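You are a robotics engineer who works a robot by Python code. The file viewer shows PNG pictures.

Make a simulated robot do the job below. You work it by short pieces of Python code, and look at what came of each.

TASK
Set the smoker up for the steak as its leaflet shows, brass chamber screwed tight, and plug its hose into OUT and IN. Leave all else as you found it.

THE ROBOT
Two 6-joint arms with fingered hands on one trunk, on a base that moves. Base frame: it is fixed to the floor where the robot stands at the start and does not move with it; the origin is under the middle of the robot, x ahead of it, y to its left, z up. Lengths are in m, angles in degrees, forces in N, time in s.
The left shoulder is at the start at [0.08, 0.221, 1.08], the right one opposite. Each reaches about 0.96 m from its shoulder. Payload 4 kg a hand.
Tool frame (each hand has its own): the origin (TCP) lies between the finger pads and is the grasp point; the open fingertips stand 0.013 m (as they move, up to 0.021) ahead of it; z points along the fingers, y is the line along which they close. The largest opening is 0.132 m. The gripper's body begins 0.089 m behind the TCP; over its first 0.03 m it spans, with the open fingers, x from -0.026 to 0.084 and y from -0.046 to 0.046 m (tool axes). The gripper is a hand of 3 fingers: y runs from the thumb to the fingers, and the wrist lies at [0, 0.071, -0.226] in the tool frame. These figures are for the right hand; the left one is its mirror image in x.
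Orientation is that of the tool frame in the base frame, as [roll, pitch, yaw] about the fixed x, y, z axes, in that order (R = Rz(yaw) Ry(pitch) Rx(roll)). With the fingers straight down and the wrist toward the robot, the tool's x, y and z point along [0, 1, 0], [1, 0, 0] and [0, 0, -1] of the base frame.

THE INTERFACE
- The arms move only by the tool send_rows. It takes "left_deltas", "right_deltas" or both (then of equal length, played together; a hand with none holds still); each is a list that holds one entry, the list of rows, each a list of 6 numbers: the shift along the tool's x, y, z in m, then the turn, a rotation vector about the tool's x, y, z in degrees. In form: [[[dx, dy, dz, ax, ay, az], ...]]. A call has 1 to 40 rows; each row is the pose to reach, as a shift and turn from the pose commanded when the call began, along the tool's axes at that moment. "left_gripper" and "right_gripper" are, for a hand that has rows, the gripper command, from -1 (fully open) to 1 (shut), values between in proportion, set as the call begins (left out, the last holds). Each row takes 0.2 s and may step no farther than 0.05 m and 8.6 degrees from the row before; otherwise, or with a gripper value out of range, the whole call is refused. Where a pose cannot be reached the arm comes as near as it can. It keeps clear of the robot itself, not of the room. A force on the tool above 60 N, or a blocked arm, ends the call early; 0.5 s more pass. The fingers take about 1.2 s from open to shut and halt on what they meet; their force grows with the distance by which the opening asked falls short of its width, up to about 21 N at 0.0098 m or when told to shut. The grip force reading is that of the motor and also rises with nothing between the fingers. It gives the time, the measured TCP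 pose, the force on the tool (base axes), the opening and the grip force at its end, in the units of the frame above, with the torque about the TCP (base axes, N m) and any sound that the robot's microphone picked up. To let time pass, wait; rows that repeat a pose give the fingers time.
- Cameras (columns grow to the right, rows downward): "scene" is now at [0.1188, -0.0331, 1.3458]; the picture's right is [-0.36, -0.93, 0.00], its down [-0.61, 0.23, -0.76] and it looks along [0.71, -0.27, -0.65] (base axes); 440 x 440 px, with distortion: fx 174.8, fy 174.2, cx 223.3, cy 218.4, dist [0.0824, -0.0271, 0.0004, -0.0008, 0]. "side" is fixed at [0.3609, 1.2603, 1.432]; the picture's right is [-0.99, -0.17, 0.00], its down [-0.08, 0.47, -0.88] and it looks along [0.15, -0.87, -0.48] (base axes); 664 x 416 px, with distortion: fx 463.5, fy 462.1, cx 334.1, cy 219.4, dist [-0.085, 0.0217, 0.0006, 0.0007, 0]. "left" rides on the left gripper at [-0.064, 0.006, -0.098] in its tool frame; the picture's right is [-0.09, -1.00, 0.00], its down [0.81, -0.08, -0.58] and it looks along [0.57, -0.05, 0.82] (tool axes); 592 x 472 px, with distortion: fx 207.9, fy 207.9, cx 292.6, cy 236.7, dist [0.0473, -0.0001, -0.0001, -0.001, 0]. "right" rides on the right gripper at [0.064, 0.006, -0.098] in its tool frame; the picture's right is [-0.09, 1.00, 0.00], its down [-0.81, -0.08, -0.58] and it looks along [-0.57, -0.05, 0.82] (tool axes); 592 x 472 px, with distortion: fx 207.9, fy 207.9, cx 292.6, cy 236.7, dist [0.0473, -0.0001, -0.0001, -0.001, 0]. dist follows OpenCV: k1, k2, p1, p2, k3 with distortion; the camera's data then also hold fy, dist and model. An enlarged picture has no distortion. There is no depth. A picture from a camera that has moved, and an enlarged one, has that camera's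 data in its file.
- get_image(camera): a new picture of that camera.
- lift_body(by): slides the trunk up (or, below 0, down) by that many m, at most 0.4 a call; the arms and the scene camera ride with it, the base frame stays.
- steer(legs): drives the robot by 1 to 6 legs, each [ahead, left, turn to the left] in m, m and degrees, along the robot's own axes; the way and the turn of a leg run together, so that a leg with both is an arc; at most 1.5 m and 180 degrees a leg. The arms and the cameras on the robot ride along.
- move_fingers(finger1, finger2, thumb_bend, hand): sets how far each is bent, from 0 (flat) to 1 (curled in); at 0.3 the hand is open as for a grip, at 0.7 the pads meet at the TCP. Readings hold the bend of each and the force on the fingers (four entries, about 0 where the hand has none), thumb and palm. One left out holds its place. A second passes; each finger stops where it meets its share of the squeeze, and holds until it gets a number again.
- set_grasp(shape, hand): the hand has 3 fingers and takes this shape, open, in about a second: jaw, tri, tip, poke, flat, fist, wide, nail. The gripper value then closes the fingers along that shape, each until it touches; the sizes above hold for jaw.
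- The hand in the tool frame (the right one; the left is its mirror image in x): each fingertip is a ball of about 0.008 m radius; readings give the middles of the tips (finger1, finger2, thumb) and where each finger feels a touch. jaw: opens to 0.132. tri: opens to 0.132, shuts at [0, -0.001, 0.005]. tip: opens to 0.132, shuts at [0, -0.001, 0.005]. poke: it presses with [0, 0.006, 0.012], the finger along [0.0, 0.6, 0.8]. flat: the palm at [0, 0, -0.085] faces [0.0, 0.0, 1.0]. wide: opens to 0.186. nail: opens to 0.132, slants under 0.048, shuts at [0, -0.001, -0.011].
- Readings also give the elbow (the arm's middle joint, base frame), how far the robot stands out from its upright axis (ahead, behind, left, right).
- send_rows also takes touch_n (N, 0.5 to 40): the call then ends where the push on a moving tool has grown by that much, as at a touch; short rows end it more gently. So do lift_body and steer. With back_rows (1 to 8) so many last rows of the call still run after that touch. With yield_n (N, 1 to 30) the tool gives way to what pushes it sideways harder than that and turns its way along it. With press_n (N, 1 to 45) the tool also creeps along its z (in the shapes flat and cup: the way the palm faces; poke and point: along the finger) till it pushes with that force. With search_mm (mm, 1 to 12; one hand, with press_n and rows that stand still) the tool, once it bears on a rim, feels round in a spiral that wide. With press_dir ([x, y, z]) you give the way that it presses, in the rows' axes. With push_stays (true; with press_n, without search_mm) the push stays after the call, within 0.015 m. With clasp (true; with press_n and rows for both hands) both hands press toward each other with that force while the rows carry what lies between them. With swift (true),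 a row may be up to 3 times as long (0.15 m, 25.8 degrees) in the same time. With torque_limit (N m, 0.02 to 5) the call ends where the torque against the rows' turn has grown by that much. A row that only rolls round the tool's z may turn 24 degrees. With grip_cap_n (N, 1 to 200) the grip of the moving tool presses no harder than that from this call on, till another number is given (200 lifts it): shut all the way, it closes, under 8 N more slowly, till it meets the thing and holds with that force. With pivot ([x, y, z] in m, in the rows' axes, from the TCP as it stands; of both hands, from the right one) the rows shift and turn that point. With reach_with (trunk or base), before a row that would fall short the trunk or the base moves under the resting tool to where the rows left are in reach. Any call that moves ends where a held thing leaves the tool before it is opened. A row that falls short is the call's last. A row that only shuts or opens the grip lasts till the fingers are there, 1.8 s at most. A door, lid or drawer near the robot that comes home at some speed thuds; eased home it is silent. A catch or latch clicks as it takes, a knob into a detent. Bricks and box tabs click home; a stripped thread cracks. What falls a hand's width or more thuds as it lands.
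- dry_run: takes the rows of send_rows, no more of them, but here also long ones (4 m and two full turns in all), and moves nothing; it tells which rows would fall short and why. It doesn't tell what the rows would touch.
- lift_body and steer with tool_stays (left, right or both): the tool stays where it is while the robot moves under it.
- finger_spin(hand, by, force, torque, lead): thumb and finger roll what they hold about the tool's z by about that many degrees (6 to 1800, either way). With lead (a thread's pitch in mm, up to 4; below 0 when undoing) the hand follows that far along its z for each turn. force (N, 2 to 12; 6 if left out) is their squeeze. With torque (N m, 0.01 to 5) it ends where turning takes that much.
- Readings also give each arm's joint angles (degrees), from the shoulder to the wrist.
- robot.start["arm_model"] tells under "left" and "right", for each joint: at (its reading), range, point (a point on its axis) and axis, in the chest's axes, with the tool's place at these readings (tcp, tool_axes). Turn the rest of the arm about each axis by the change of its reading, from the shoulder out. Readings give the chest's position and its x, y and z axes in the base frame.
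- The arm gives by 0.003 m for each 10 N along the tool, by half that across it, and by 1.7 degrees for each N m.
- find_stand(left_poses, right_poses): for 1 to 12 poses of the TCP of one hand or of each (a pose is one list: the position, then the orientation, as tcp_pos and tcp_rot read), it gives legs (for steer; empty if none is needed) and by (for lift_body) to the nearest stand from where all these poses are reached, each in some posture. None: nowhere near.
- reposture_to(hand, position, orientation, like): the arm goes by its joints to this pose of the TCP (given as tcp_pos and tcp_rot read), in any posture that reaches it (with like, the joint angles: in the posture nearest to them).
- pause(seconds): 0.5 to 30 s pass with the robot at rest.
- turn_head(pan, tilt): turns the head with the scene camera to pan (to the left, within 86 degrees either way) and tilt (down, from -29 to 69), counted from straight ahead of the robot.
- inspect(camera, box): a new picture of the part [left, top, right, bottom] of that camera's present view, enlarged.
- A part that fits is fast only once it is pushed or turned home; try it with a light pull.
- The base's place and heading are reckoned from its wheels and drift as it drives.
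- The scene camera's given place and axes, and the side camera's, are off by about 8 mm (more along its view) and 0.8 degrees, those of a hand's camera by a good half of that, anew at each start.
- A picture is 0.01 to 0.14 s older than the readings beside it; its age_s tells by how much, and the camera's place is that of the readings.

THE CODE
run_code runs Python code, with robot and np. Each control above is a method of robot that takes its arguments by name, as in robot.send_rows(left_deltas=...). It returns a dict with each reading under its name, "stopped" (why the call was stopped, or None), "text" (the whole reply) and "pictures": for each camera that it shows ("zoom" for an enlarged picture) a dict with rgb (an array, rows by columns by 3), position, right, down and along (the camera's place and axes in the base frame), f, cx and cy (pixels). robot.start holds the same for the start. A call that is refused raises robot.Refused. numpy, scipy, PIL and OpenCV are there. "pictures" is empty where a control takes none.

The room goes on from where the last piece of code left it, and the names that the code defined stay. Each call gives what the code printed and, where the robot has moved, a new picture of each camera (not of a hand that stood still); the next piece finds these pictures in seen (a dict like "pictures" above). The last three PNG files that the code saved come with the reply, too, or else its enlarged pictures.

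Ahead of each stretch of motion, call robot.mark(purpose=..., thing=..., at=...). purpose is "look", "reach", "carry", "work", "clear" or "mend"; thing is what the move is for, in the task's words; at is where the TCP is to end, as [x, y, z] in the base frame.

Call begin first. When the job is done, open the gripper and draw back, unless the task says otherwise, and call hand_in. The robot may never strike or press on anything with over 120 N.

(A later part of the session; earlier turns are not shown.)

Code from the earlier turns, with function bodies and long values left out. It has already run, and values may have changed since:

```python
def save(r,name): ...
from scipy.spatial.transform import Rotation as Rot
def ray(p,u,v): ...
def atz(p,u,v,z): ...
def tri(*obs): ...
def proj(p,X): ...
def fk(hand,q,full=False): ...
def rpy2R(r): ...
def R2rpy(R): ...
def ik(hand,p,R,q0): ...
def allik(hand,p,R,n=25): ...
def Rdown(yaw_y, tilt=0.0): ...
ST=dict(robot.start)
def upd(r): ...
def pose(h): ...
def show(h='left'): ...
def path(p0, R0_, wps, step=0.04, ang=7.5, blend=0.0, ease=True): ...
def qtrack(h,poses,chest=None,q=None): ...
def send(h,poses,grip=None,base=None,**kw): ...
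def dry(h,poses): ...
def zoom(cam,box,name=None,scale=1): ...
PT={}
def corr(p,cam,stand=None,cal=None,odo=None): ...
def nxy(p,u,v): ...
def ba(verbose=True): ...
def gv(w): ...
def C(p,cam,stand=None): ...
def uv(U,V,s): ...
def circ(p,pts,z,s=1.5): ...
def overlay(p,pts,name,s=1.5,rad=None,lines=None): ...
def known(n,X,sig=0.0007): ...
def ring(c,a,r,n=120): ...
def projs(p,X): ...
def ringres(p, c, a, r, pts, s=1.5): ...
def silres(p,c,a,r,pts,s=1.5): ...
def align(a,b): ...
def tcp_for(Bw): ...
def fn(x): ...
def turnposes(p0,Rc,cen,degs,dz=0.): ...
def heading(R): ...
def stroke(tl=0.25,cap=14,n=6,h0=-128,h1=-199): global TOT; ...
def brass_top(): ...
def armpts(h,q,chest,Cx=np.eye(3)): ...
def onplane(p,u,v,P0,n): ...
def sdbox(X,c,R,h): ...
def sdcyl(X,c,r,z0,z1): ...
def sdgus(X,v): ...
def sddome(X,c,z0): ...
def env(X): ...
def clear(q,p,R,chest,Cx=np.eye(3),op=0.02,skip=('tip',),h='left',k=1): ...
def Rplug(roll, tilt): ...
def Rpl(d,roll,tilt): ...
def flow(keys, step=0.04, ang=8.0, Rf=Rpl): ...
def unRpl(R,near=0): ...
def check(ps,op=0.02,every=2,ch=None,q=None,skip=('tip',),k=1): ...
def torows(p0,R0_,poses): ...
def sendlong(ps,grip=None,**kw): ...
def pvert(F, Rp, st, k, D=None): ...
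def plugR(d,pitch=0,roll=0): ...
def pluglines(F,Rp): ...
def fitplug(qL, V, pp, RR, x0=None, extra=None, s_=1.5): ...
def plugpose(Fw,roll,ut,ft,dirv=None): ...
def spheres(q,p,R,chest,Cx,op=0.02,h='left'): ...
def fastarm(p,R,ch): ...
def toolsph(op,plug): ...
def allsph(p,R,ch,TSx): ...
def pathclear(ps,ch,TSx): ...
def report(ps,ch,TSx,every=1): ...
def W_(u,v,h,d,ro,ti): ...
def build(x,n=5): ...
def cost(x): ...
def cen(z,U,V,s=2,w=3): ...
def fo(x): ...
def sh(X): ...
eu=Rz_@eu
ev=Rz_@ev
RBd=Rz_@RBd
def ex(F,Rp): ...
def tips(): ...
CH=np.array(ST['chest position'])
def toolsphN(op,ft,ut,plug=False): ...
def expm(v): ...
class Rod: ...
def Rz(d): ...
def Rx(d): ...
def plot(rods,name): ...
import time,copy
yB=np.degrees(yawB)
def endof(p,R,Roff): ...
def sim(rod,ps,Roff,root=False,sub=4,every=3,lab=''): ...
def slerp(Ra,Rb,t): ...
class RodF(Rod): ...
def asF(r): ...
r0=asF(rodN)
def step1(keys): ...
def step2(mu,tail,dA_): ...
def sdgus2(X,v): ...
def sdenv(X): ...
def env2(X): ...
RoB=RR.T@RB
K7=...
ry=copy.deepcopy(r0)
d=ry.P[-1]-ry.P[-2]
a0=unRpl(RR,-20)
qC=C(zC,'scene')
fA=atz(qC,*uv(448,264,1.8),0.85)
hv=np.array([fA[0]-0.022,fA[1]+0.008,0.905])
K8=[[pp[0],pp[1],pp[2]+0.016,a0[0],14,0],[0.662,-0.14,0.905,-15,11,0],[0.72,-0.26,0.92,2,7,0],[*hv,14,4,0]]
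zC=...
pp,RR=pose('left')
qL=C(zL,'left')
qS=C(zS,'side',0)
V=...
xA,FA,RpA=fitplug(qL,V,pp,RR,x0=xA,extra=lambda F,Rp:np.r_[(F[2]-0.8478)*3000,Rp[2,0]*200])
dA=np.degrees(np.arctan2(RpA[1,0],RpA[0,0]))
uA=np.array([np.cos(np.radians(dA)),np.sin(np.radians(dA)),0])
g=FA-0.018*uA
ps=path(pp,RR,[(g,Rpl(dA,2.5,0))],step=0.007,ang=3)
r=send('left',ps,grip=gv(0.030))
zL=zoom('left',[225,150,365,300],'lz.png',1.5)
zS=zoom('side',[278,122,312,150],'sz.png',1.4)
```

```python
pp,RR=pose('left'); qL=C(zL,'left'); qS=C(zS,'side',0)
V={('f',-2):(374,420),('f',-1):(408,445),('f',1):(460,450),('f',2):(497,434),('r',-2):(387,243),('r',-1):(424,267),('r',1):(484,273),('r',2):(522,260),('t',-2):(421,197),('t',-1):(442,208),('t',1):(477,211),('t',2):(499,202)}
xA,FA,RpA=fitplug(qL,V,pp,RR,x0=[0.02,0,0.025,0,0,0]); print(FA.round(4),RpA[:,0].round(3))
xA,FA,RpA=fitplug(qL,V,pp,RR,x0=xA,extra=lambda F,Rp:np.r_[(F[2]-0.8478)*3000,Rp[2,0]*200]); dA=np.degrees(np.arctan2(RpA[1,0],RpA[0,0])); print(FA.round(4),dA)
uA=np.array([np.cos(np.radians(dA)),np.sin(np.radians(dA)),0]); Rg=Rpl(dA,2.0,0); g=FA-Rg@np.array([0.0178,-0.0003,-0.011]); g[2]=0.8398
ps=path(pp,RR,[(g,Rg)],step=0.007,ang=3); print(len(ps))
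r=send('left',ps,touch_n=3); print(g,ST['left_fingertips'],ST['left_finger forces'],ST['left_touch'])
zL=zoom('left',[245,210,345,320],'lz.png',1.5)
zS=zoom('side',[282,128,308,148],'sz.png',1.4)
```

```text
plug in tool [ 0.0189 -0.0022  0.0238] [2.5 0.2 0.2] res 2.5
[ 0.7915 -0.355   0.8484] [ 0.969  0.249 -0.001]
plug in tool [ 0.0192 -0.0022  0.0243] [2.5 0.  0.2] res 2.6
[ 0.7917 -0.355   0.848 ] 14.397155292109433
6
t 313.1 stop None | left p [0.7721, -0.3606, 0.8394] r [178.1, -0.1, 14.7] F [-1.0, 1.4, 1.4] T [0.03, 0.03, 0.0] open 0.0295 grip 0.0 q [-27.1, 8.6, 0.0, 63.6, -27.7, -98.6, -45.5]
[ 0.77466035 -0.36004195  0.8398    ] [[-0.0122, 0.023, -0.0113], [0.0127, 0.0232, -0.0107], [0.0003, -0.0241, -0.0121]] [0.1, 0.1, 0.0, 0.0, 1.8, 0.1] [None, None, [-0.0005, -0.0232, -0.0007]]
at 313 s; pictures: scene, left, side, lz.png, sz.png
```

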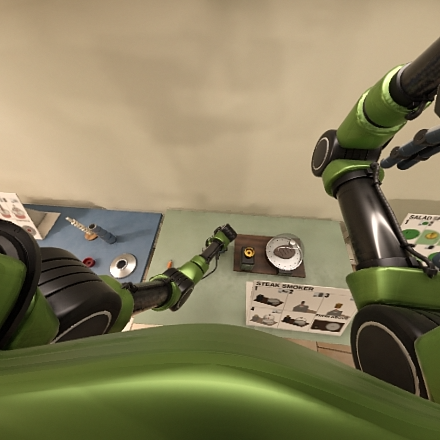

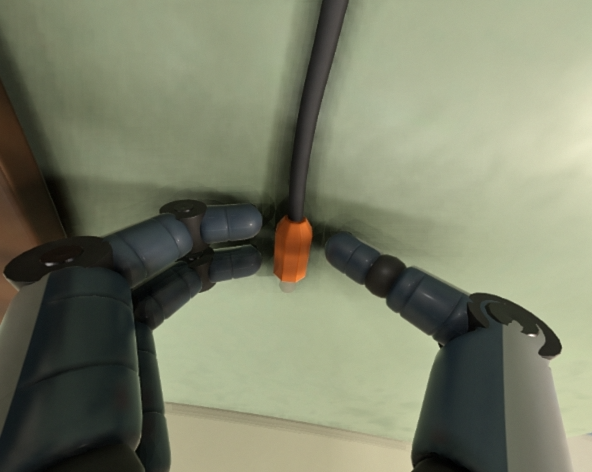

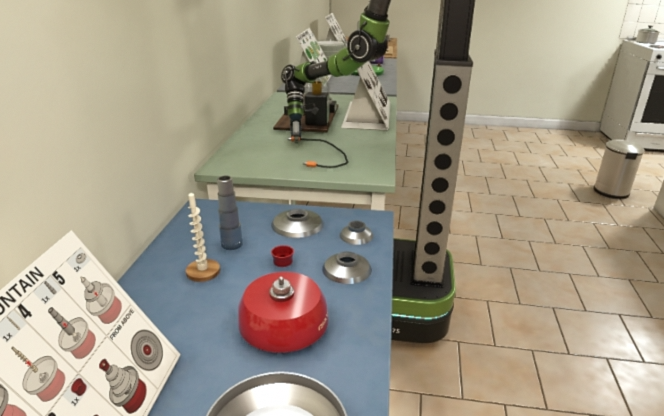

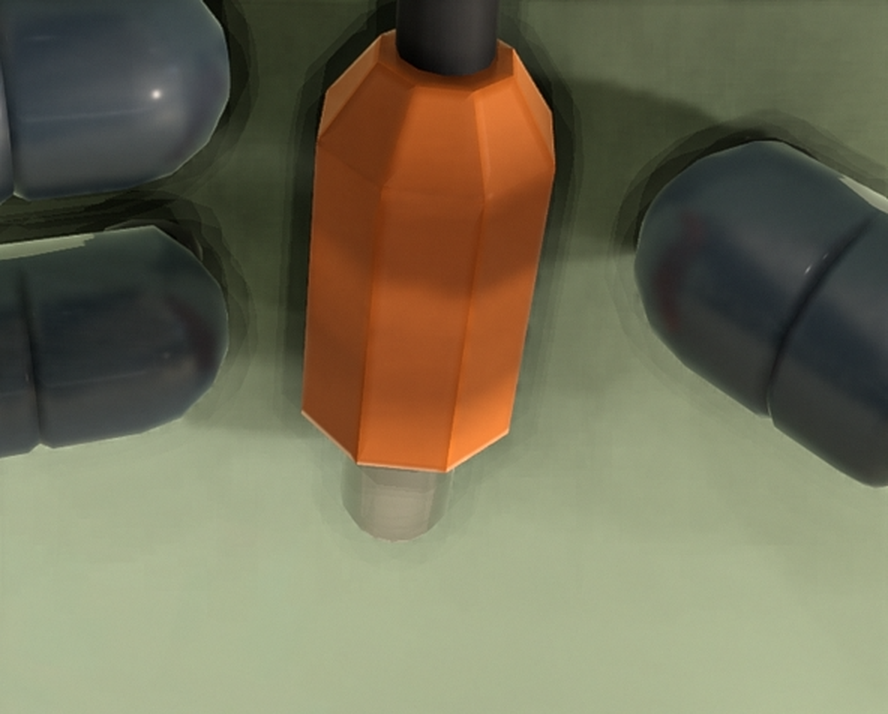

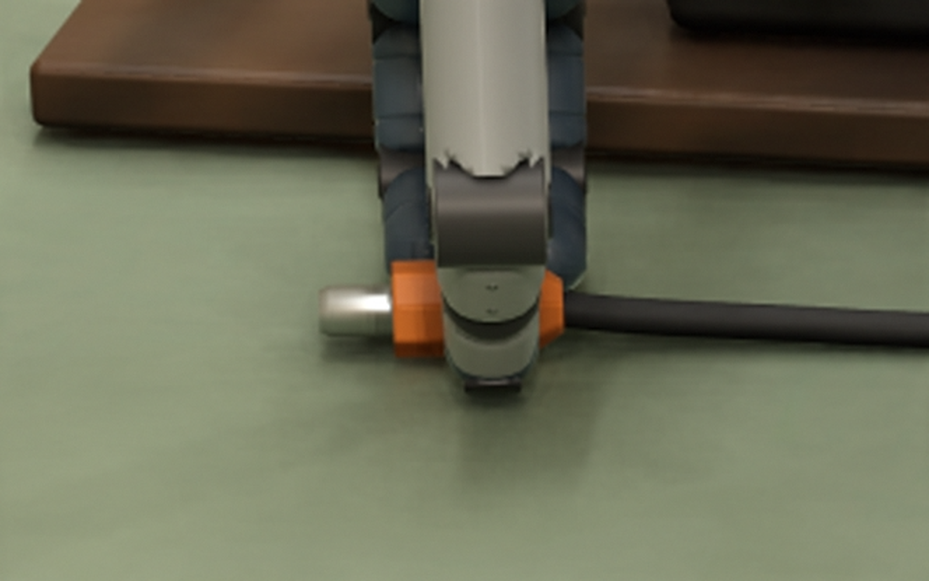

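```python
pp,RR=pose('left'); qL=C(zL,'left')
V={('f',-2):(302,412),('f',-1):(357,463),('f',1):(446,471),('f',2):(509,433),('r',-2):(318,143),('r',-1):(383,189),('r',1):(486,199),('r',2):(555,170),('t',-2):(379,63),('t',-1):(413,87),('t',1):(473,93),('t',2):(513,74)}
xA,FA,RpA=fitplug(qL,V,pp,RR,x0=[0.02,0,-0.009,0,0,0]); dA=np.degrees(np.arctan2(RpA[1,0],RpA[0,0])); print(FA.round(4),dA)
robot.mark(purpose='reach',thing='hose plug for IN',at=[0.775,-0.360,0.854])
r=send('left',[(pp+[0.0005,0,0.008],RR),(pp+[0.0015,0,0.02],RR),(pp+[0.002,0,0.028],RR)])
r=upd(robot.set_grasp(shape='tip',hand='left')); show()
pp,RR=pose('left'); Rg=Rpl(dA,2.5,0); g=FA-Rg@np.array([0.0175,-0.0003,0.006]); g[2]=0.8555
ps=[(pp+(g-pp)*t,slerp(RR,Rg,min(1,2*t))) for t in (0,0.05,0.15,0.3,0.5,0.75,1,1)]
r=send('left',ps,grip=gv(0.028)); print(g,ST['left_fingertips'],ST['left_finger forces'])
zL=zoom('left',[250,190,340,290],'lz.png',1.5)
zS=zoom('side',[282,128,308,148],'sz.png',1.4)
```

```text
plug in tool [ 0.0221 -0.0003 -0.0084] [2.1 0.  0. ] res 2.6
[ 0.7933 -0.3544  0.8478] 14.740685943893563
t 314.2 stop None | left p [0.7755, -0.3591, 0.8658] r [178.0, 0.0, 14.7] F [-0.4, -0.2, 0.5] T [0.03, 0.0, 0.02] open 0.0295 grip 0.0 q [-26.8, 7.0, 0.0, 70.4, -28.2, -103.1, -48.2]
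t 315.1 stop None | left p [0.7757, -0.3593, 0.866] r [178.0, 0.0, 14.7] F [-0.1, -0.4, -0.7] T [0.01, -0.04, 0.02] open 0.1306 grip 0.1 q [-26.9, 7.0, 0.0, 70.4, -28.2, -103.1, -48.2]
t 318.7 stop None | left p [0.7751, -0.3614, 0.856] r [177.5, 0.2, 14.8] F [0.5, 1.3, 0.6] T [-0.02, -0.01, 0.04] open 0.0288 grip 0.1 q [-26.6, 7.5, 0.0, 68.1, -27.7, -101.2, -47.6]
[ 0.77636537 -0.35892041  0.8555    ] [[-0.0124, 0.0226, 0.0045], [0.0119, 0.0218, 0.0055], [0.0, -0.0228, 0.0039]] [0.1, 0.1, 0.1, 0.0, 0.0, 0.0]
at 319 s; pictures: scene, left, side, lz.png, sz.png
```

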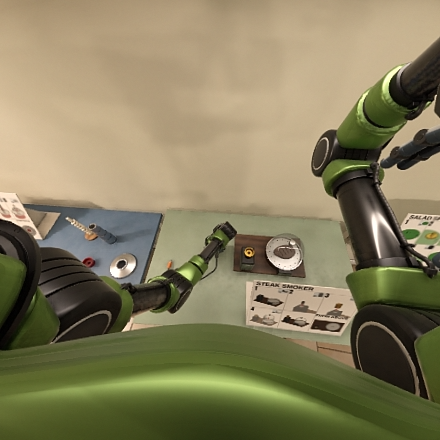

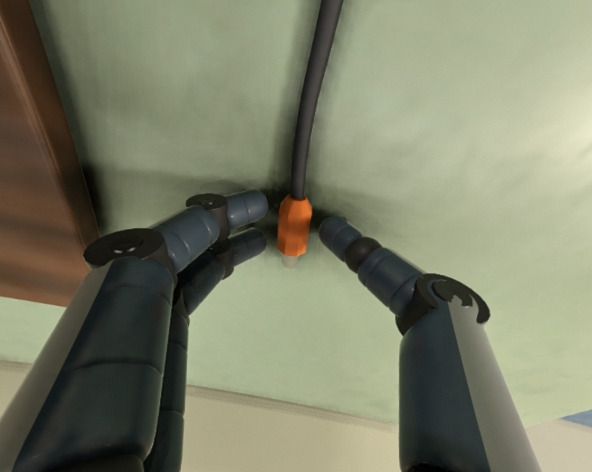

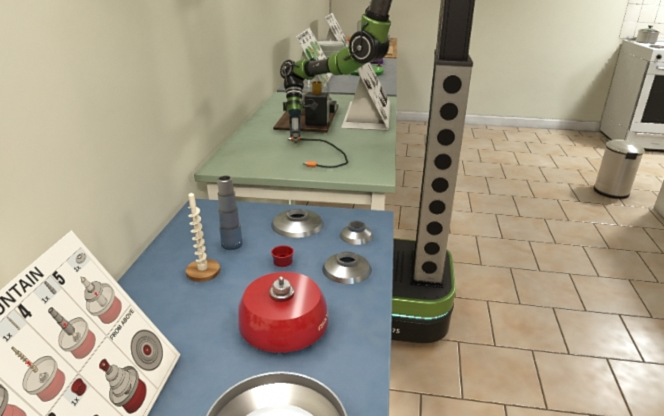

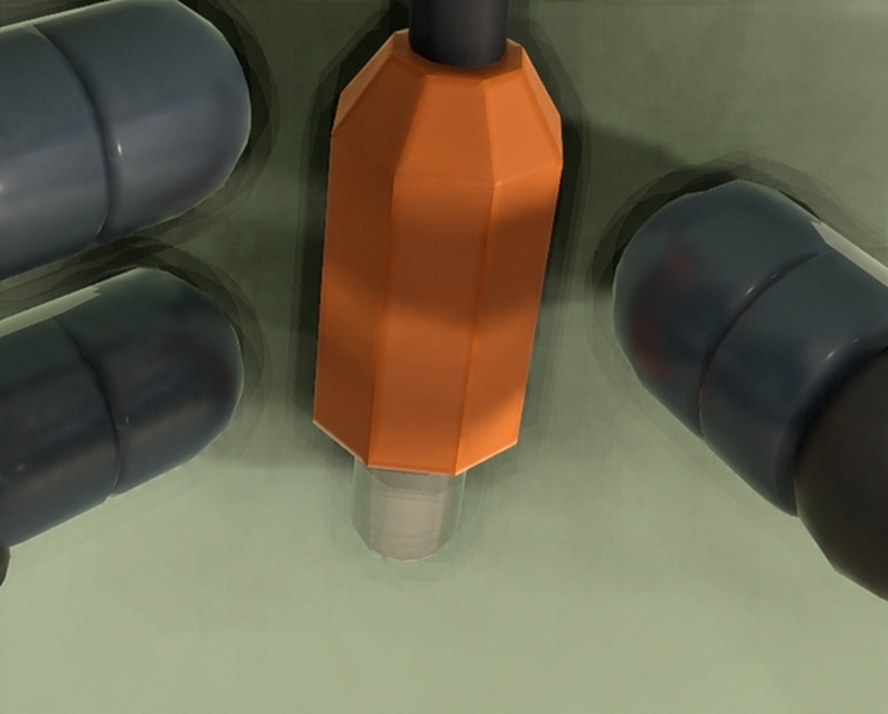

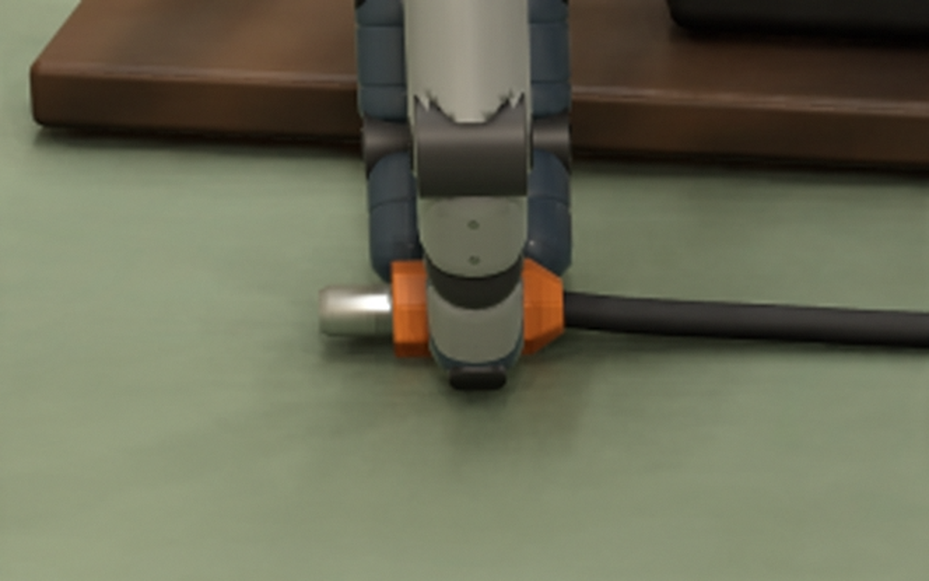

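```python
pp,RR=pose('left'); qL=C(zL,'left')
V={('f',-2):(314,423),('f',-1):(368,466),('f',1):(456,474),('f',2):(517,443),('r',-2):(333,135),('r',-1):(398,176),('r',1):(495,185),('r',2):(563,162),('t',-2):(392,56),('t',-1):(425,77),('t',1):(483,82),('t',2):(522,67)}
xA,FA,RpA=fitplug(qL,V,pp,RR,x0=[0.017,0,0.007,0,0,0]); print(FA.round(4))
zE=zoom('left',[0,90,150,250],'e.png',1.5)
zE2=zoom('scene',[226,228,262,280],'e2.png',1.8)
print(PT['boardBL'],PT['boardFL'])
```

```text
plug in tool [ 0.0173 -0.0022  0.0083] [ 2.1 -0.4 -0.1] res 3.4
[ 0.7913 -0.3552  0.8475]
[ 0.8909668  -0.46332897  0.85483662] [ 0.67335196 -0.47233876  0.85520448]
at 319 s; pictures: e.png, e2.png
```

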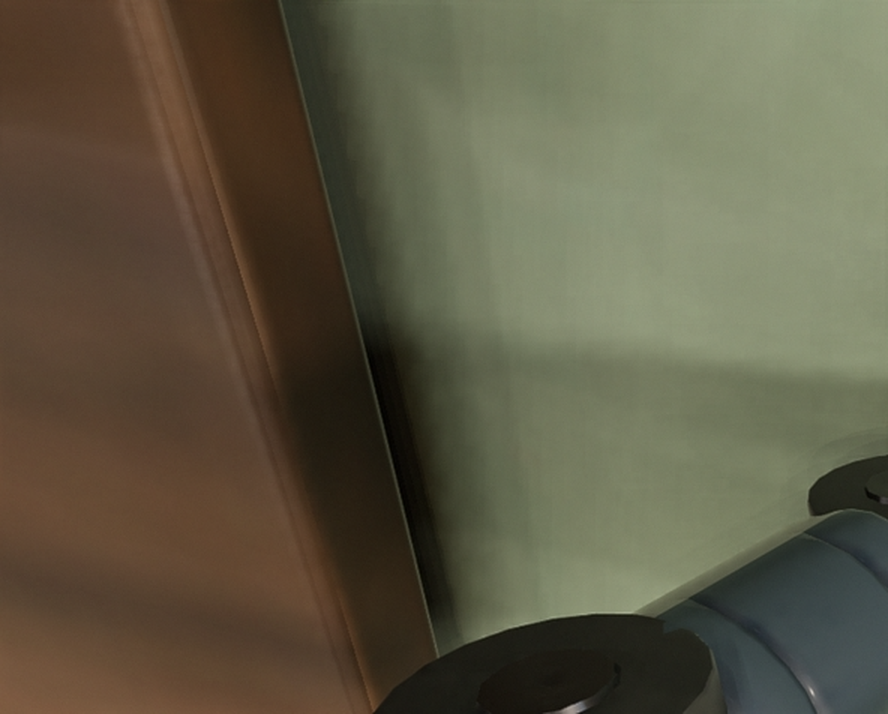

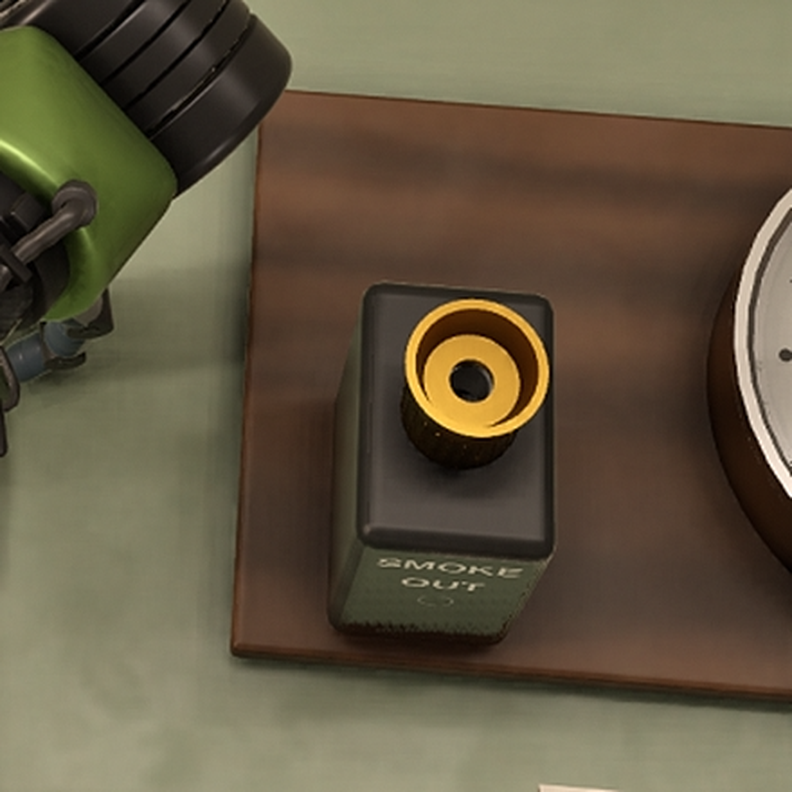

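```python
qE=C(zE,'left'); b0=PT['boardFL']
def rel(X): return ((X-np.r_[b0[:2],0])@RBd).round(4)
for U,V_ in ((280,0),(360,335),(437,655)): print('bottom',rel(atz(qE,*uv(U,V_,1.5),0.840)),rel(atz(qE,*uv(U,V_,1.5),0.842)))
for U,V_ in ((122,0),(232,345),(345,700)): print('top',rel(atz(qE,*uv(U,V_,1.5),0.856)),rel(atz(qE,*uv(U,V_,1.5),0.855)))
for U,V_ in ((168,0),(266,345),(372,700)): print('chamfer low',rel(atz(qE,*uv(U,V_,1.5),0.854)),rel(atz(qE,*uv(U,V_,1.5),0.853)))
qE2=C(zE2,'scene')
for U,V_ in ((259,125),(246,370),(231,645)): print('scene silhouette',rel(atz(qE2,*uv(U,V_,1.8),0.842)))
for u_ in (0.135,0.15):
  for roll in (20,24):
    R=Rpl(yB,roll,3); e_=np.r_[b0[:2],0.856]+eu*u_; p=e_-R@np.array([0,0,0.0125]); report([(p,R)],CH,toolsph(0.018,False))
```

```text
bottom [ 0.08   -0.0054  0.84  ] [ 0.0794 -0.0036  0.842 ]
bottom [ 0.1141 -0.0055  0.84  ] [ 0.1129 -0.0037  0.842 ]
bottom [ 0.1623 -0.0056  0.84  ] [ 0.1602 -0.0037  0.842 ]
top [ 0.0795 -0.0039  0.856 ] [ 0.0798 -0.005   0.855 ]
top [ 0.1098 -0.0039  0.856 ] [ 0.1104 -0.005   0.855 ]
top [ 0.1576 -0.004   0.856 ] [ 0.1588 -0.0051  0.855 ]
chamfer low [ 0.0789 -0.0021  0.854 ] [ 0.0792 -0.0031  0.853 ]
chamfer low [ 0.1099 -0.0025  0.854 ] [ 0.1106 -0.0036  0.853 ]
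chamfer low [ 0.1587 -0.0026  0.854 ] [ 0.1598 -0.0036  0.853 ]
scene silhouette [0.2091 0.0003 0.842 ]
scene silhouette [0.1077 0.0001 0.842 ]
scene silhouette [0.0046 0.     0.842 ]
0 [ 0.137  0.268 -0.009] [ 2. 20.  3.] j6 90 D 0.651 [('table', 'finger', 0.003), ('smoker', 'finger', 0.018), ('brass', 'cam', 0.062)]
0 [ 0.137  0.269 -0.009] [ 2. 24.  3.] j6 87 D 0.646 [('table', 'finger', 0.002), ('smoker', 'finger', 0.019), ('brass', 'cam', 0.07)]
0 [ 0.152  0.268 -0.009] [ 2. 20.  3.] j6 88 D 0.66 [('table', 'finger', 0.003), ('smoker', 'finger', 0.033), ('brass', 'cam', 0.066)]
0 [ 0.152  0.269 -0.009] [ 2. 24.  3.] j6 86 D 0.655 [('table', 'finger', 0.002), ('smoker', 'finger', 0.033), ('brass', 'cam', 0.074)]
at 319 s; pictures: none, as the robot has not moved
```

```python
r=upd(robot.send_rows(left_deltas=[[[-0.0008,-0.0015,0.001,0,0,0]]*2],press_n=3)); show(); print(ST['left_finger forces'])
r=upd(robot.send_rows(left_deltas=[[[0,0,0,0,0,0]]*2],left_gripper=1.0,grip_cap_n=6,press_n=3)); show(); tips()
zL=zoom('left',[250,190,340,290],'lz.png',1.5)
zS=zoom('side',[282,128,308,148],'sz.png',1.4)
```

```text
t 319.7 stop None | left p [0.7749, -0.3583, 0.8553] r [177.8, 0.0, 14.6] F [-0.5, -0.3, 5.0] T [0.12, 0.03, -0.02] open 0.0278 grip 0.1 q [-26.4, 7.5, 0.0, 67.8, -27.9, -100.9, -47.6]
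[0.0, 0.0, 0.0, 0.0, 4.5, 0.1]
t 321.4 stop None | left p [0.7762, -0.3593, 0.8551] r [177.6, 0.0, 14.7] F [-0.2, 0.2, 1.4] T [0.01, 0.0, -0.01] open 0.0146 grip 5.9 q [-26.5, 7.5, 0.0, 67.8, -27.7, -100.8, -47.5]
[2.7, 2.5, 0.0, 0.0, 6.6, 0.0]
[-0.0118, 0.0139, 0.0045] [ 0.0024 -0.006   0.0002]
[0.0116, 0.0137, 0.0053] [-0.0003 -0.006  -0.0005]
[0.0002, -0.0159, 0.0028] [0.     0.0058 0.003 ]
at 321 s; pictures: scene, left, side, lz.png, sz.png
```

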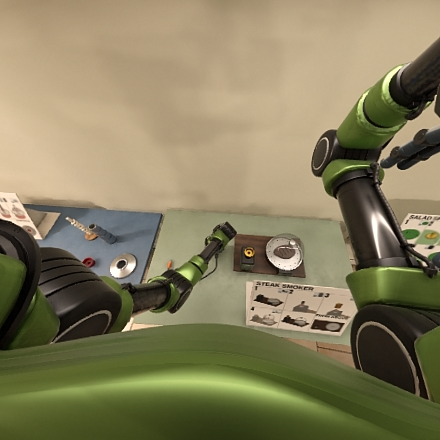

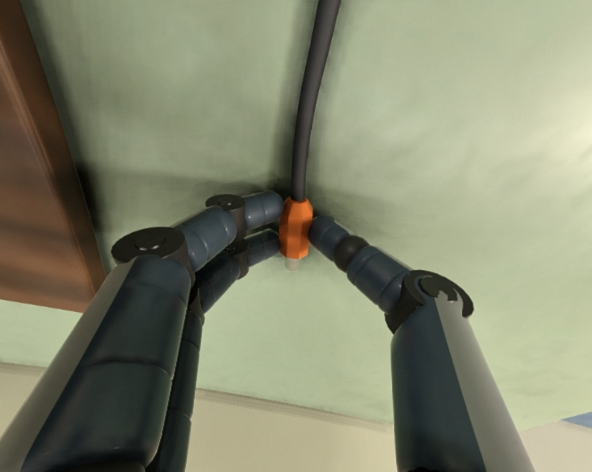

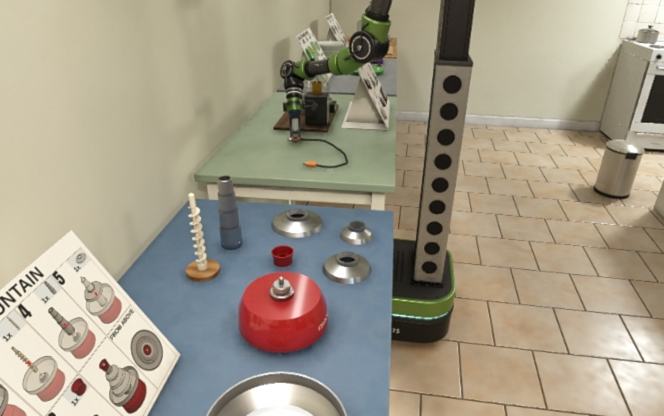

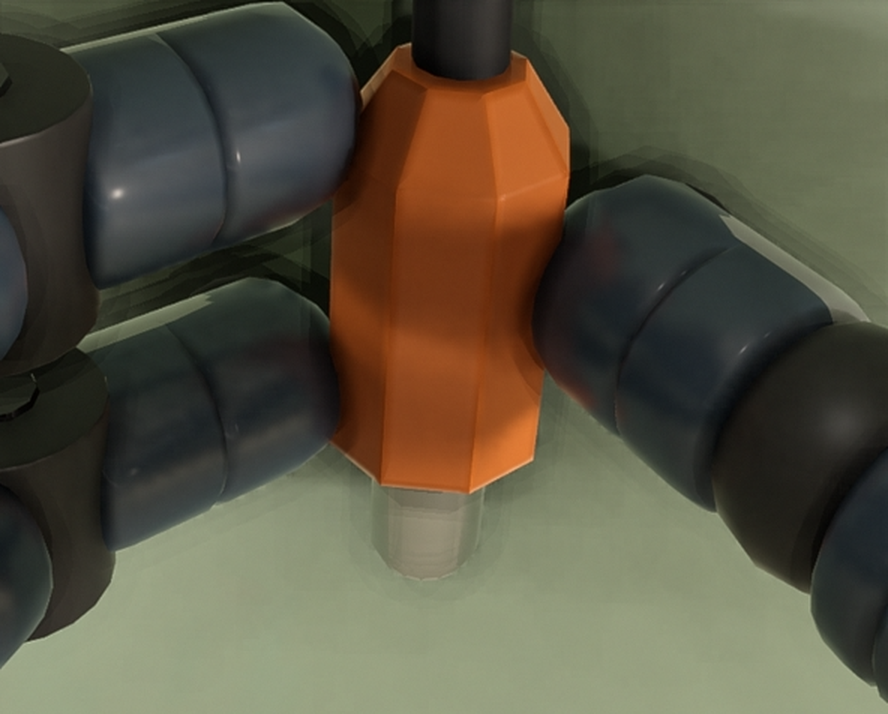

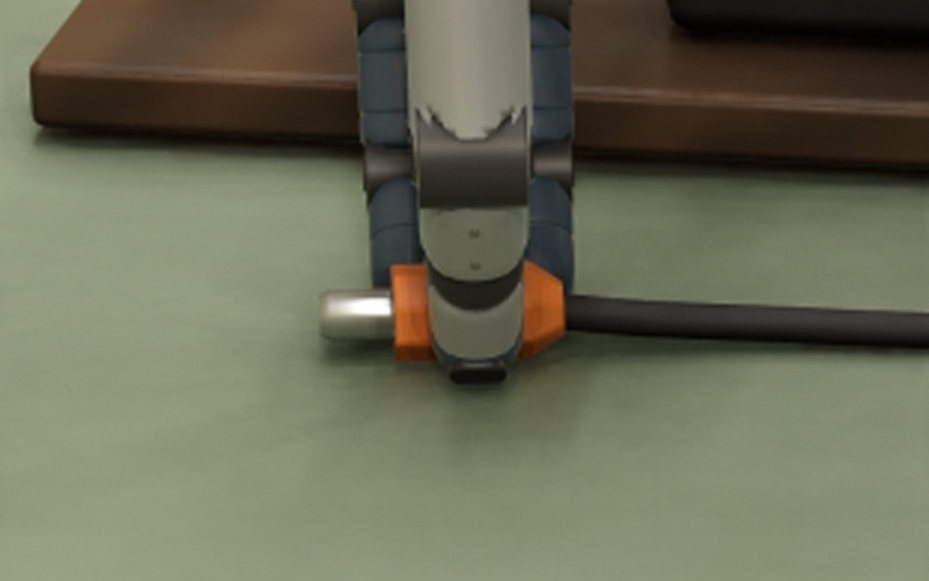

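```python
pp,RR=pose('left'); qL=C(zL,'left'); a0=unRpl(RR,14)
V={('f',-1):(382,484),('f',1):(471,492),('f',2):(533,459),('r',-1):(400,192),('r',1):(500,200),('r',2):(568,172),('t',-2):(393,71),('t',-1):(427,92),('t',1):(486,97),('t',2):(527,80)}
xA,FA,RpA=fitplug(qL,V,pp,RR,x0=[0.017,0,0.007,0,0,0]); xRef=xA.copy()
edge=np.r_[b0[:2],0.856]+eu*0.14+ev*(-0.003)
Rs=Rpl(yB+xA[5],22,3); pc=np.array([0.003,xA[1],xA[2]+0.0082]); hv=edge-Rs@(pc+[0,0,0.006]); print(hv,unRpl(Rs,0))
ps=[(pp+[0,0,0.005],RR)]+flow([[pp[0],pp[1],pp[2]+0.013,*a0],[0.787,-0.395,0.884,11,11,1],[hv[0]-0.004,hv[1]+0.012,hv[2]+0.01,yB+xA[5]+1,20,3],[*hv,yB+xA[5],22,3]],step=0.018,ang=5); print(len(ps)); check(ps,op=0.016,every=3)
robot.mark(purpose='work',thing='hose plug (seat it deeper in the fingers on the board edge)',at=(hv+Rs[:,2]*0.009).tolist())
r=send('left',ps); tips()
zL=zoom('left',[235,130,365,310],'lz.png',1.5)
zS=zoom('side',[272,115,300,140],'sz.png',1.4)
```

```text
plug in tool [ 0.0177 -0.0028  0.0077] [ 3.2 -1.2  2. ] res 2.8
[ 0.81108149 -0.46401043  0.87749927] [ 4.3690555  22.00000001  2.99999994]
9
0 [ 0.776 -0.359  0.86 ] [ -27    8   69  -28 -102  -48] 0.0 [(0.013, 'table', 'finger')]
3 [ 0.787 -0.396  0.884] [ -26    7   75  -22 -100  -53] 0.0 [(0.032, 'table', 'finger')]
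6 [ 0.804 -0.444  0.887] [-27  11  71 -16 -95 -57] 0.0 [(0.024, 'smoker', 'finger')]
8 [ 0.811 -0.464  0.877] [-28  13  66 -14 -91 -58] 0.0 [(0.02, 'smoker', 'finger')]
worst (0.013, 'table', 'finger')
t 323.7 stop None | left p [0.8098, -0.4624, 0.8791] r [158.0, 3.0, 3.0] F [-0.4, -0.5, 0.5] T [0.02, -0.02, -0.03] open 0.015 grip 5.6 q [-27.6, 12.3, 0.0, 67.0, -13.8, -91.1, -58.4]
[2.8, 2.8, 0.1, 0.0, 5.6, 0.0]
[-0.0118, 0.0139, 0.0045] [ 0.0014 -0.0063  0.0013]
[0.0116, 0.0137, 0.0053] [-0.0011 -0.0062 -0.0009]
[0.0002, -0.0159, 0.0028] [-0.0003  0.0069  0.0016]
at 324 s; pictures: scene, left, side, lz.png, sz.png
```

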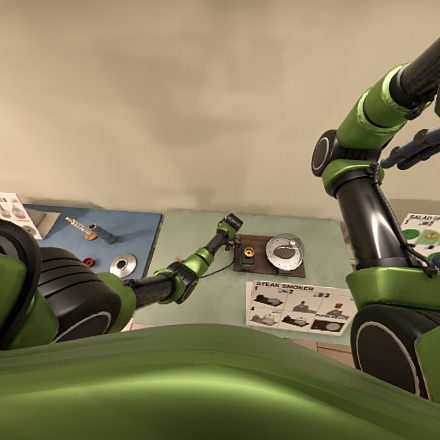

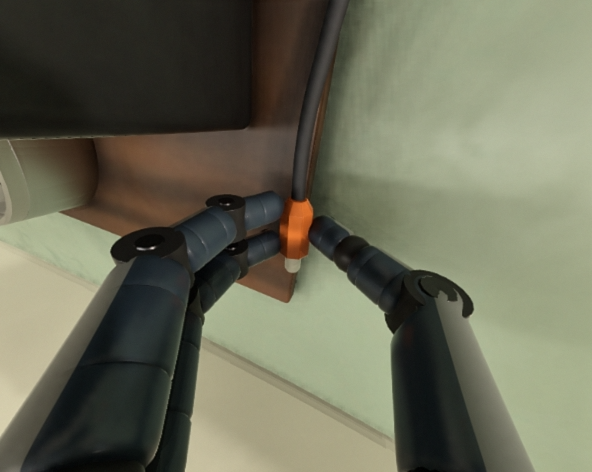

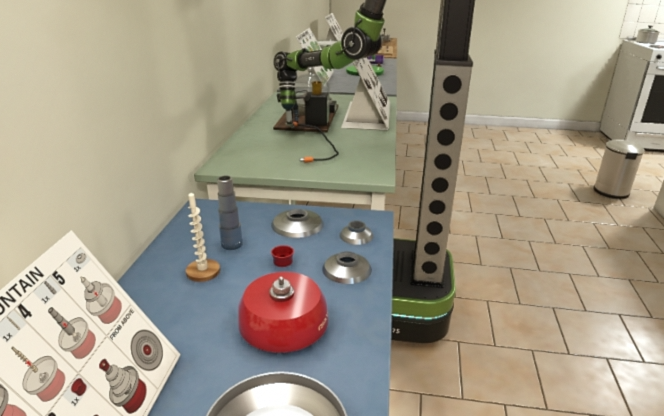

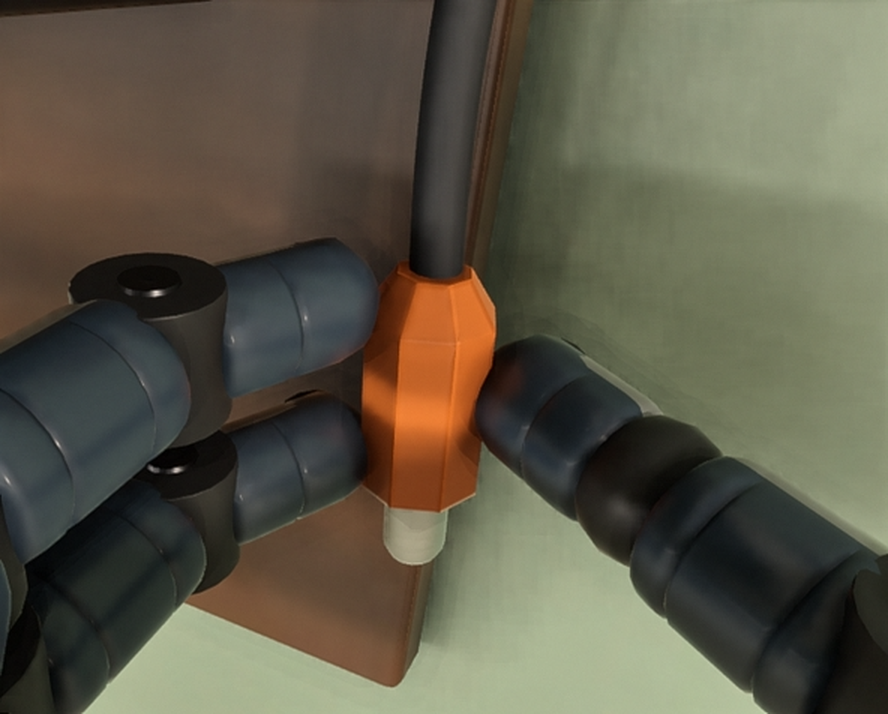

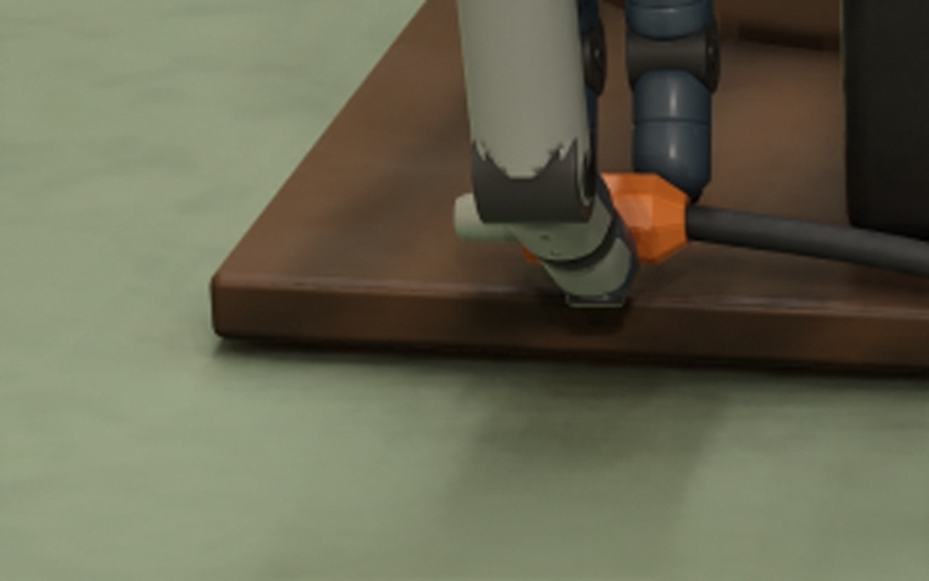

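```python
pp,RR=pose('left'); qL=C(zL,'left')
V={('f',-1):(390,507),('f',1):(445,512),('f',2):(477,493),('r',-1):(401,339),('r',1):(458,344),('r',2):(496,328),('t',-2):(397,271),('t',-1):(416,283),('t',1):(449,286),('t',2):(473,276)}
xA,FA,RpA=fitplug(qL,V,pp,RR,x0=xRef)
for nm,z_,P2 in (('top',0.856,((487,60),(408,600))),('low',0.854,((502,60),(419,600))),('bottom',0.842,((521,60),(428,600)))):
    X=[atz(qL,*uv(*w,1.5),z_) for w in P2]; T=[RR.T@(x-pp) for x in X]; t=(0.003-T[0][0])/(T[1][0]-T[0][0]); print(nm,[rel(x)[:2] for x in X],'tool at x=.003',(T[0]+t*(T[1]-T[0])).round(4))
print('plug bottom centre',(RR.T@(FA-RpA[:,0]*0.0135-RpA[:,2]*0.0082-pp)).round(4))
```

```text
plug in tool [ 0.017  -0.0027  0.0071] [ 3.1 -1.9  2.5] res 2.8
top [array([ 0.0974, -0.    ]), array([0.1932, 0.001 ])] tool at x=.003 [ 0.003  -0.0051  0.0227]
low [array([0.0974, 0.0014]), array([0.1941, 0.0026])] tool at x=.003 [ 0.003  -0.0072  0.024 ]
bottom [array([0.0986, 0.0008]), array([0.2051, 0.0013])] tool at x=.003 [ 0.003  -0.0108  0.0355]
plug bottom centre [ 0.0038 -0.0026  0.0157]
at 324 s; pictures: none, as the robot has not moved
```

```python
pp,RR=pose('left'); E0=pp+RR@np.array([0.003,-0.0057,0.0225])
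Rs=RR@expm([0,0,np.radians(3.0)]); pcb=RR.T@(FA-RpA[:,0]*0.0135-RpA[:,2]*0.0082-pp)
tgt=E0-Rs@(pcb+[0,0,0.0025])
r=send('left',[((pp+tgt)/2,slerp(RR,Rs,0.5)),(tgt,Rs)]); pp,RR=pose('left'); print('edge-plug',(RR.T@(E0-pp)-pcb).round(4)); tips()
zL=zoom('left',[235,130,365,310],'lz.png',1.5)
```

```text
t 328.2 stop None | left p [0.81, -0.4626, 0.8725] r [157.8, 1.8, 0.2] F [-0.8, -0.4, -0.2] T [-0.05, 0.0, -0.01] open 0.015 grip 6.0 q [-27.8, 11.9, 0.0, 66.4, -14.8, -88.4, -60.1]
edge-plug [-0.0015 -0.001   0.0006]
[3.0, 2.5, 0.0, 0.1, 5.5, 0.1]
[-0.0118, 0.0139, 0.0045] [ 0.002  -0.0059 -0.0001]
[0.0116, 0.0137, 0.0053] [-0.0004 -0.0076 -0.0015]
[0.0002, -0.0159, 0.0028] [-0.0004  0.0066  0.0006]
at 328 s; pictures: scene, left, side, lz.png
```

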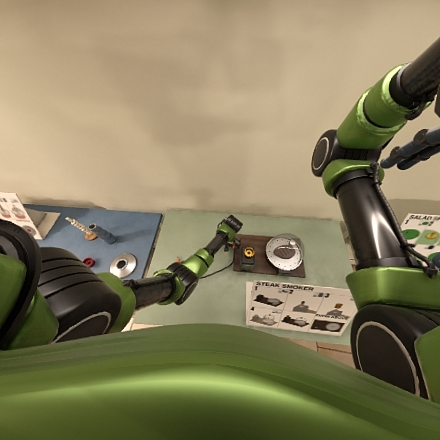

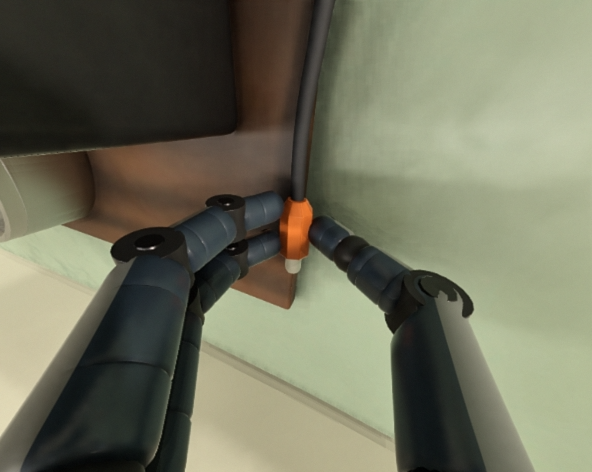

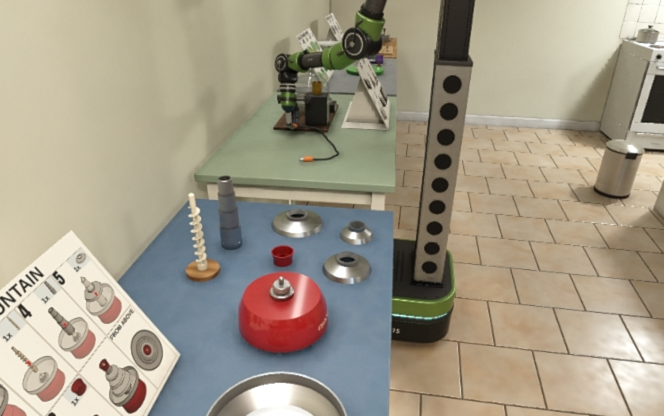

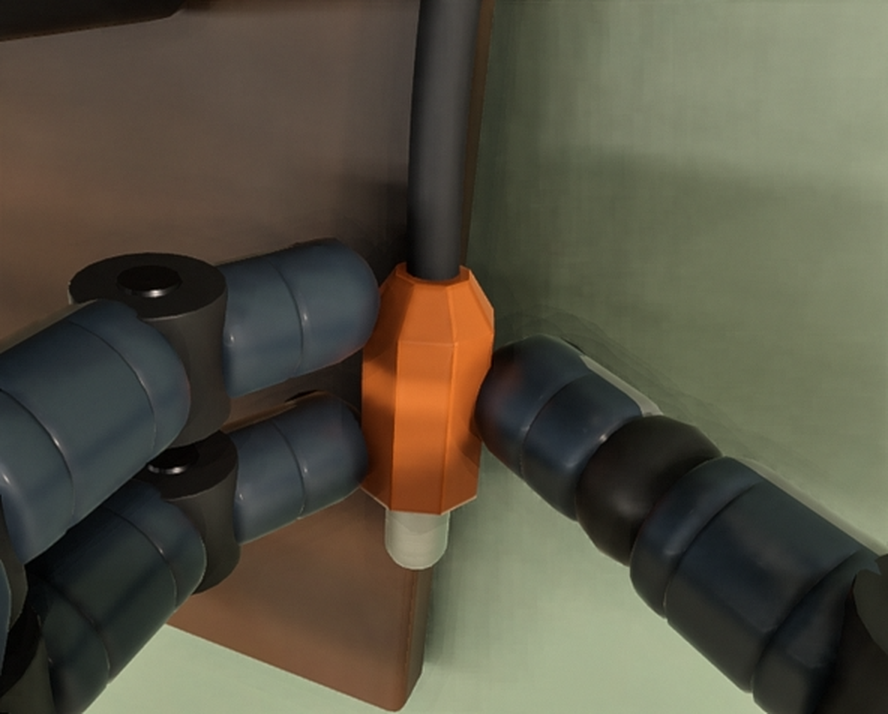

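```python
r=upd(robot.send_rows(left_deltas=[[[0,-0.0003,0,0,-1.7,0]]*6],press_n=14)); show(); tips(); print(r.get('left_mean force'))
pp,RR=pose('left'); print('edge in tool',(RR.T@(E0-pp)).round(4))
zL=zoom('left',[250,190,340,290],'lz.png',1.5)
zS=zoom('side',[272,115,300,140],'sz.png',1.4)
```

```text
t 329.6 stop None | left p [0.8101, -0.4635, 0.8664] r [157.7, 3.2, -0.2] F [-0.7, 3.3, 9.0] T [-0.01, 0.01, -0.02] open 0.0161 grip 5.9 q [-27.6, 13.5, 0.0, 63.0, -14.2, -87.6, -60.8]
[4.1, 3.4, 0.0, 0.0, 7.4, 0.0]
[-0.0121, 0.0141, 0.0043] [ 0.0027 -0.0064 -0.0004]
[0.0116, 0.0137, 0.0053] [ 0.001  -0.0057  0.0007]
[0.0002, -0.0159, 0.0028] [-0.0002  0.0067  0.0008]
[-0.9, 3.48, 8.07]
edge in tool [ 0.0022 -0.0021  0.0103]
at 330 s; pictures: scene, left, side, lz.png, sz.png
```

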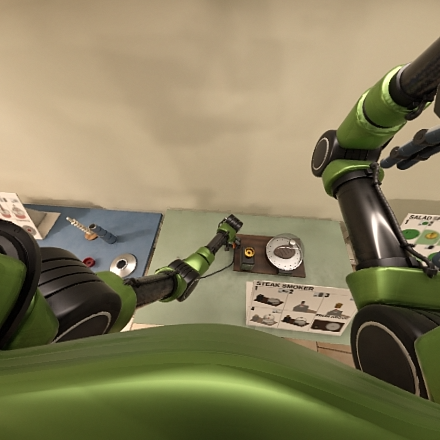

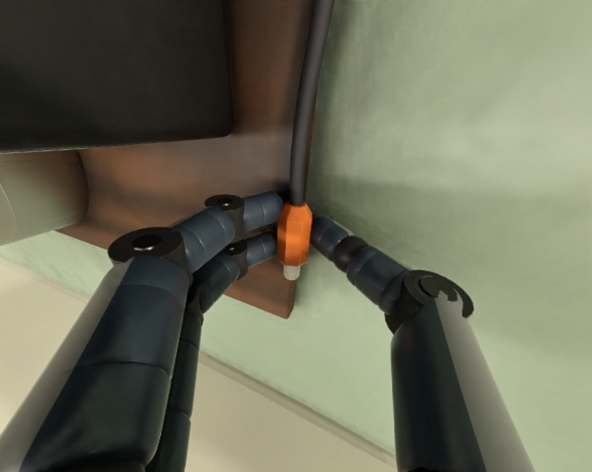

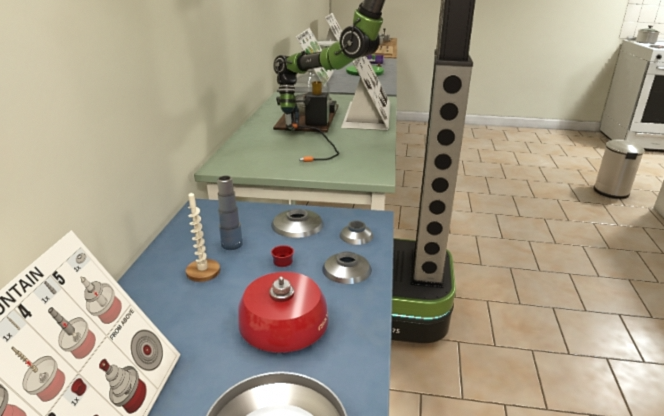

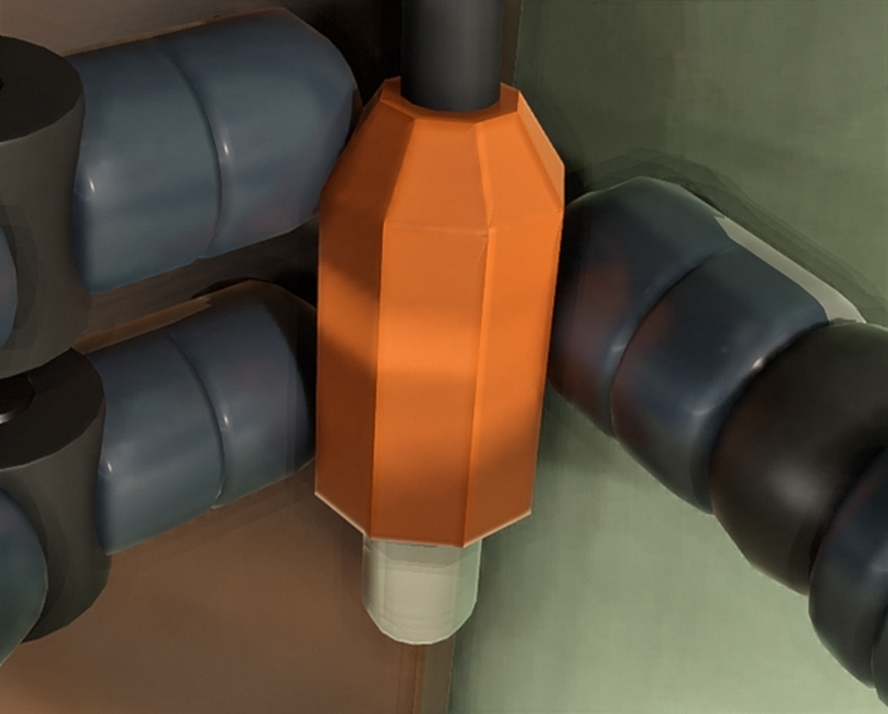

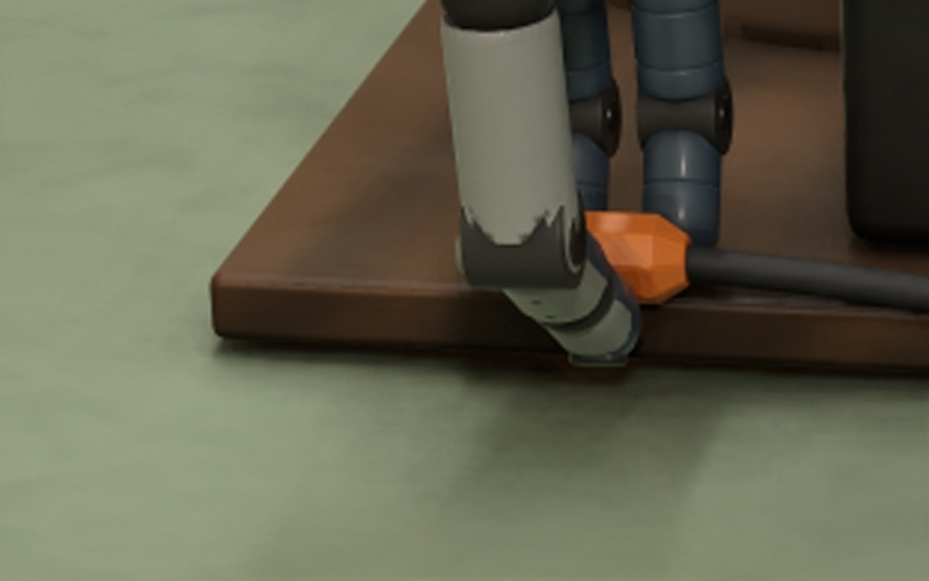

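```python
pp,RR=pose('left'); qL=C(zL,'left')
V={('f',-2):(315,494),('f',-1):(371,540),('f',1):(464,546),('f',2):(531,513),('r',-2):(321,196),('r',-1):(384,225),('r',1):(490,231),('r',2):(564,208),('t',-2):(380,99),('t',-1):(415,118),('t',1):(478,123),('t',2):(518,109)}
xA,FA,RpA=fitplug(qL,V,pp,RR,x0=xRef)
def offs(x):
    Rp=np.diag([1.,-1,-1])@Rot.from_euler('xyz',x[3:6],degrees=True).as_matrix()
    return [((np.array(t_)-x[:3])@Rp*1000).round(1) for t_ in ST['left_fingertips']]
print('ball centres in plug frame (along, left, up)',offs(xA)); print('before',offs(xRef))
```

```text
plug in tool [ 0.0176 -0.0016  0.0009] [ 3.1 -4.1  2.3] res 3.0
ball centres in plug frame (along, left, up) [array([-30.5, -14.6,  -0.4]), array([ -6.9, -15.3,  -3.1]), array([-16.9,  14.9,  -1.5])]
before [array([-30.3, -15.6,   4.9]), array([ -6.6, -16.1,   3.5]), array([-16.9,  14. ,   4.5])]
at 330 s; pictures: none, as the robot has not moved
```

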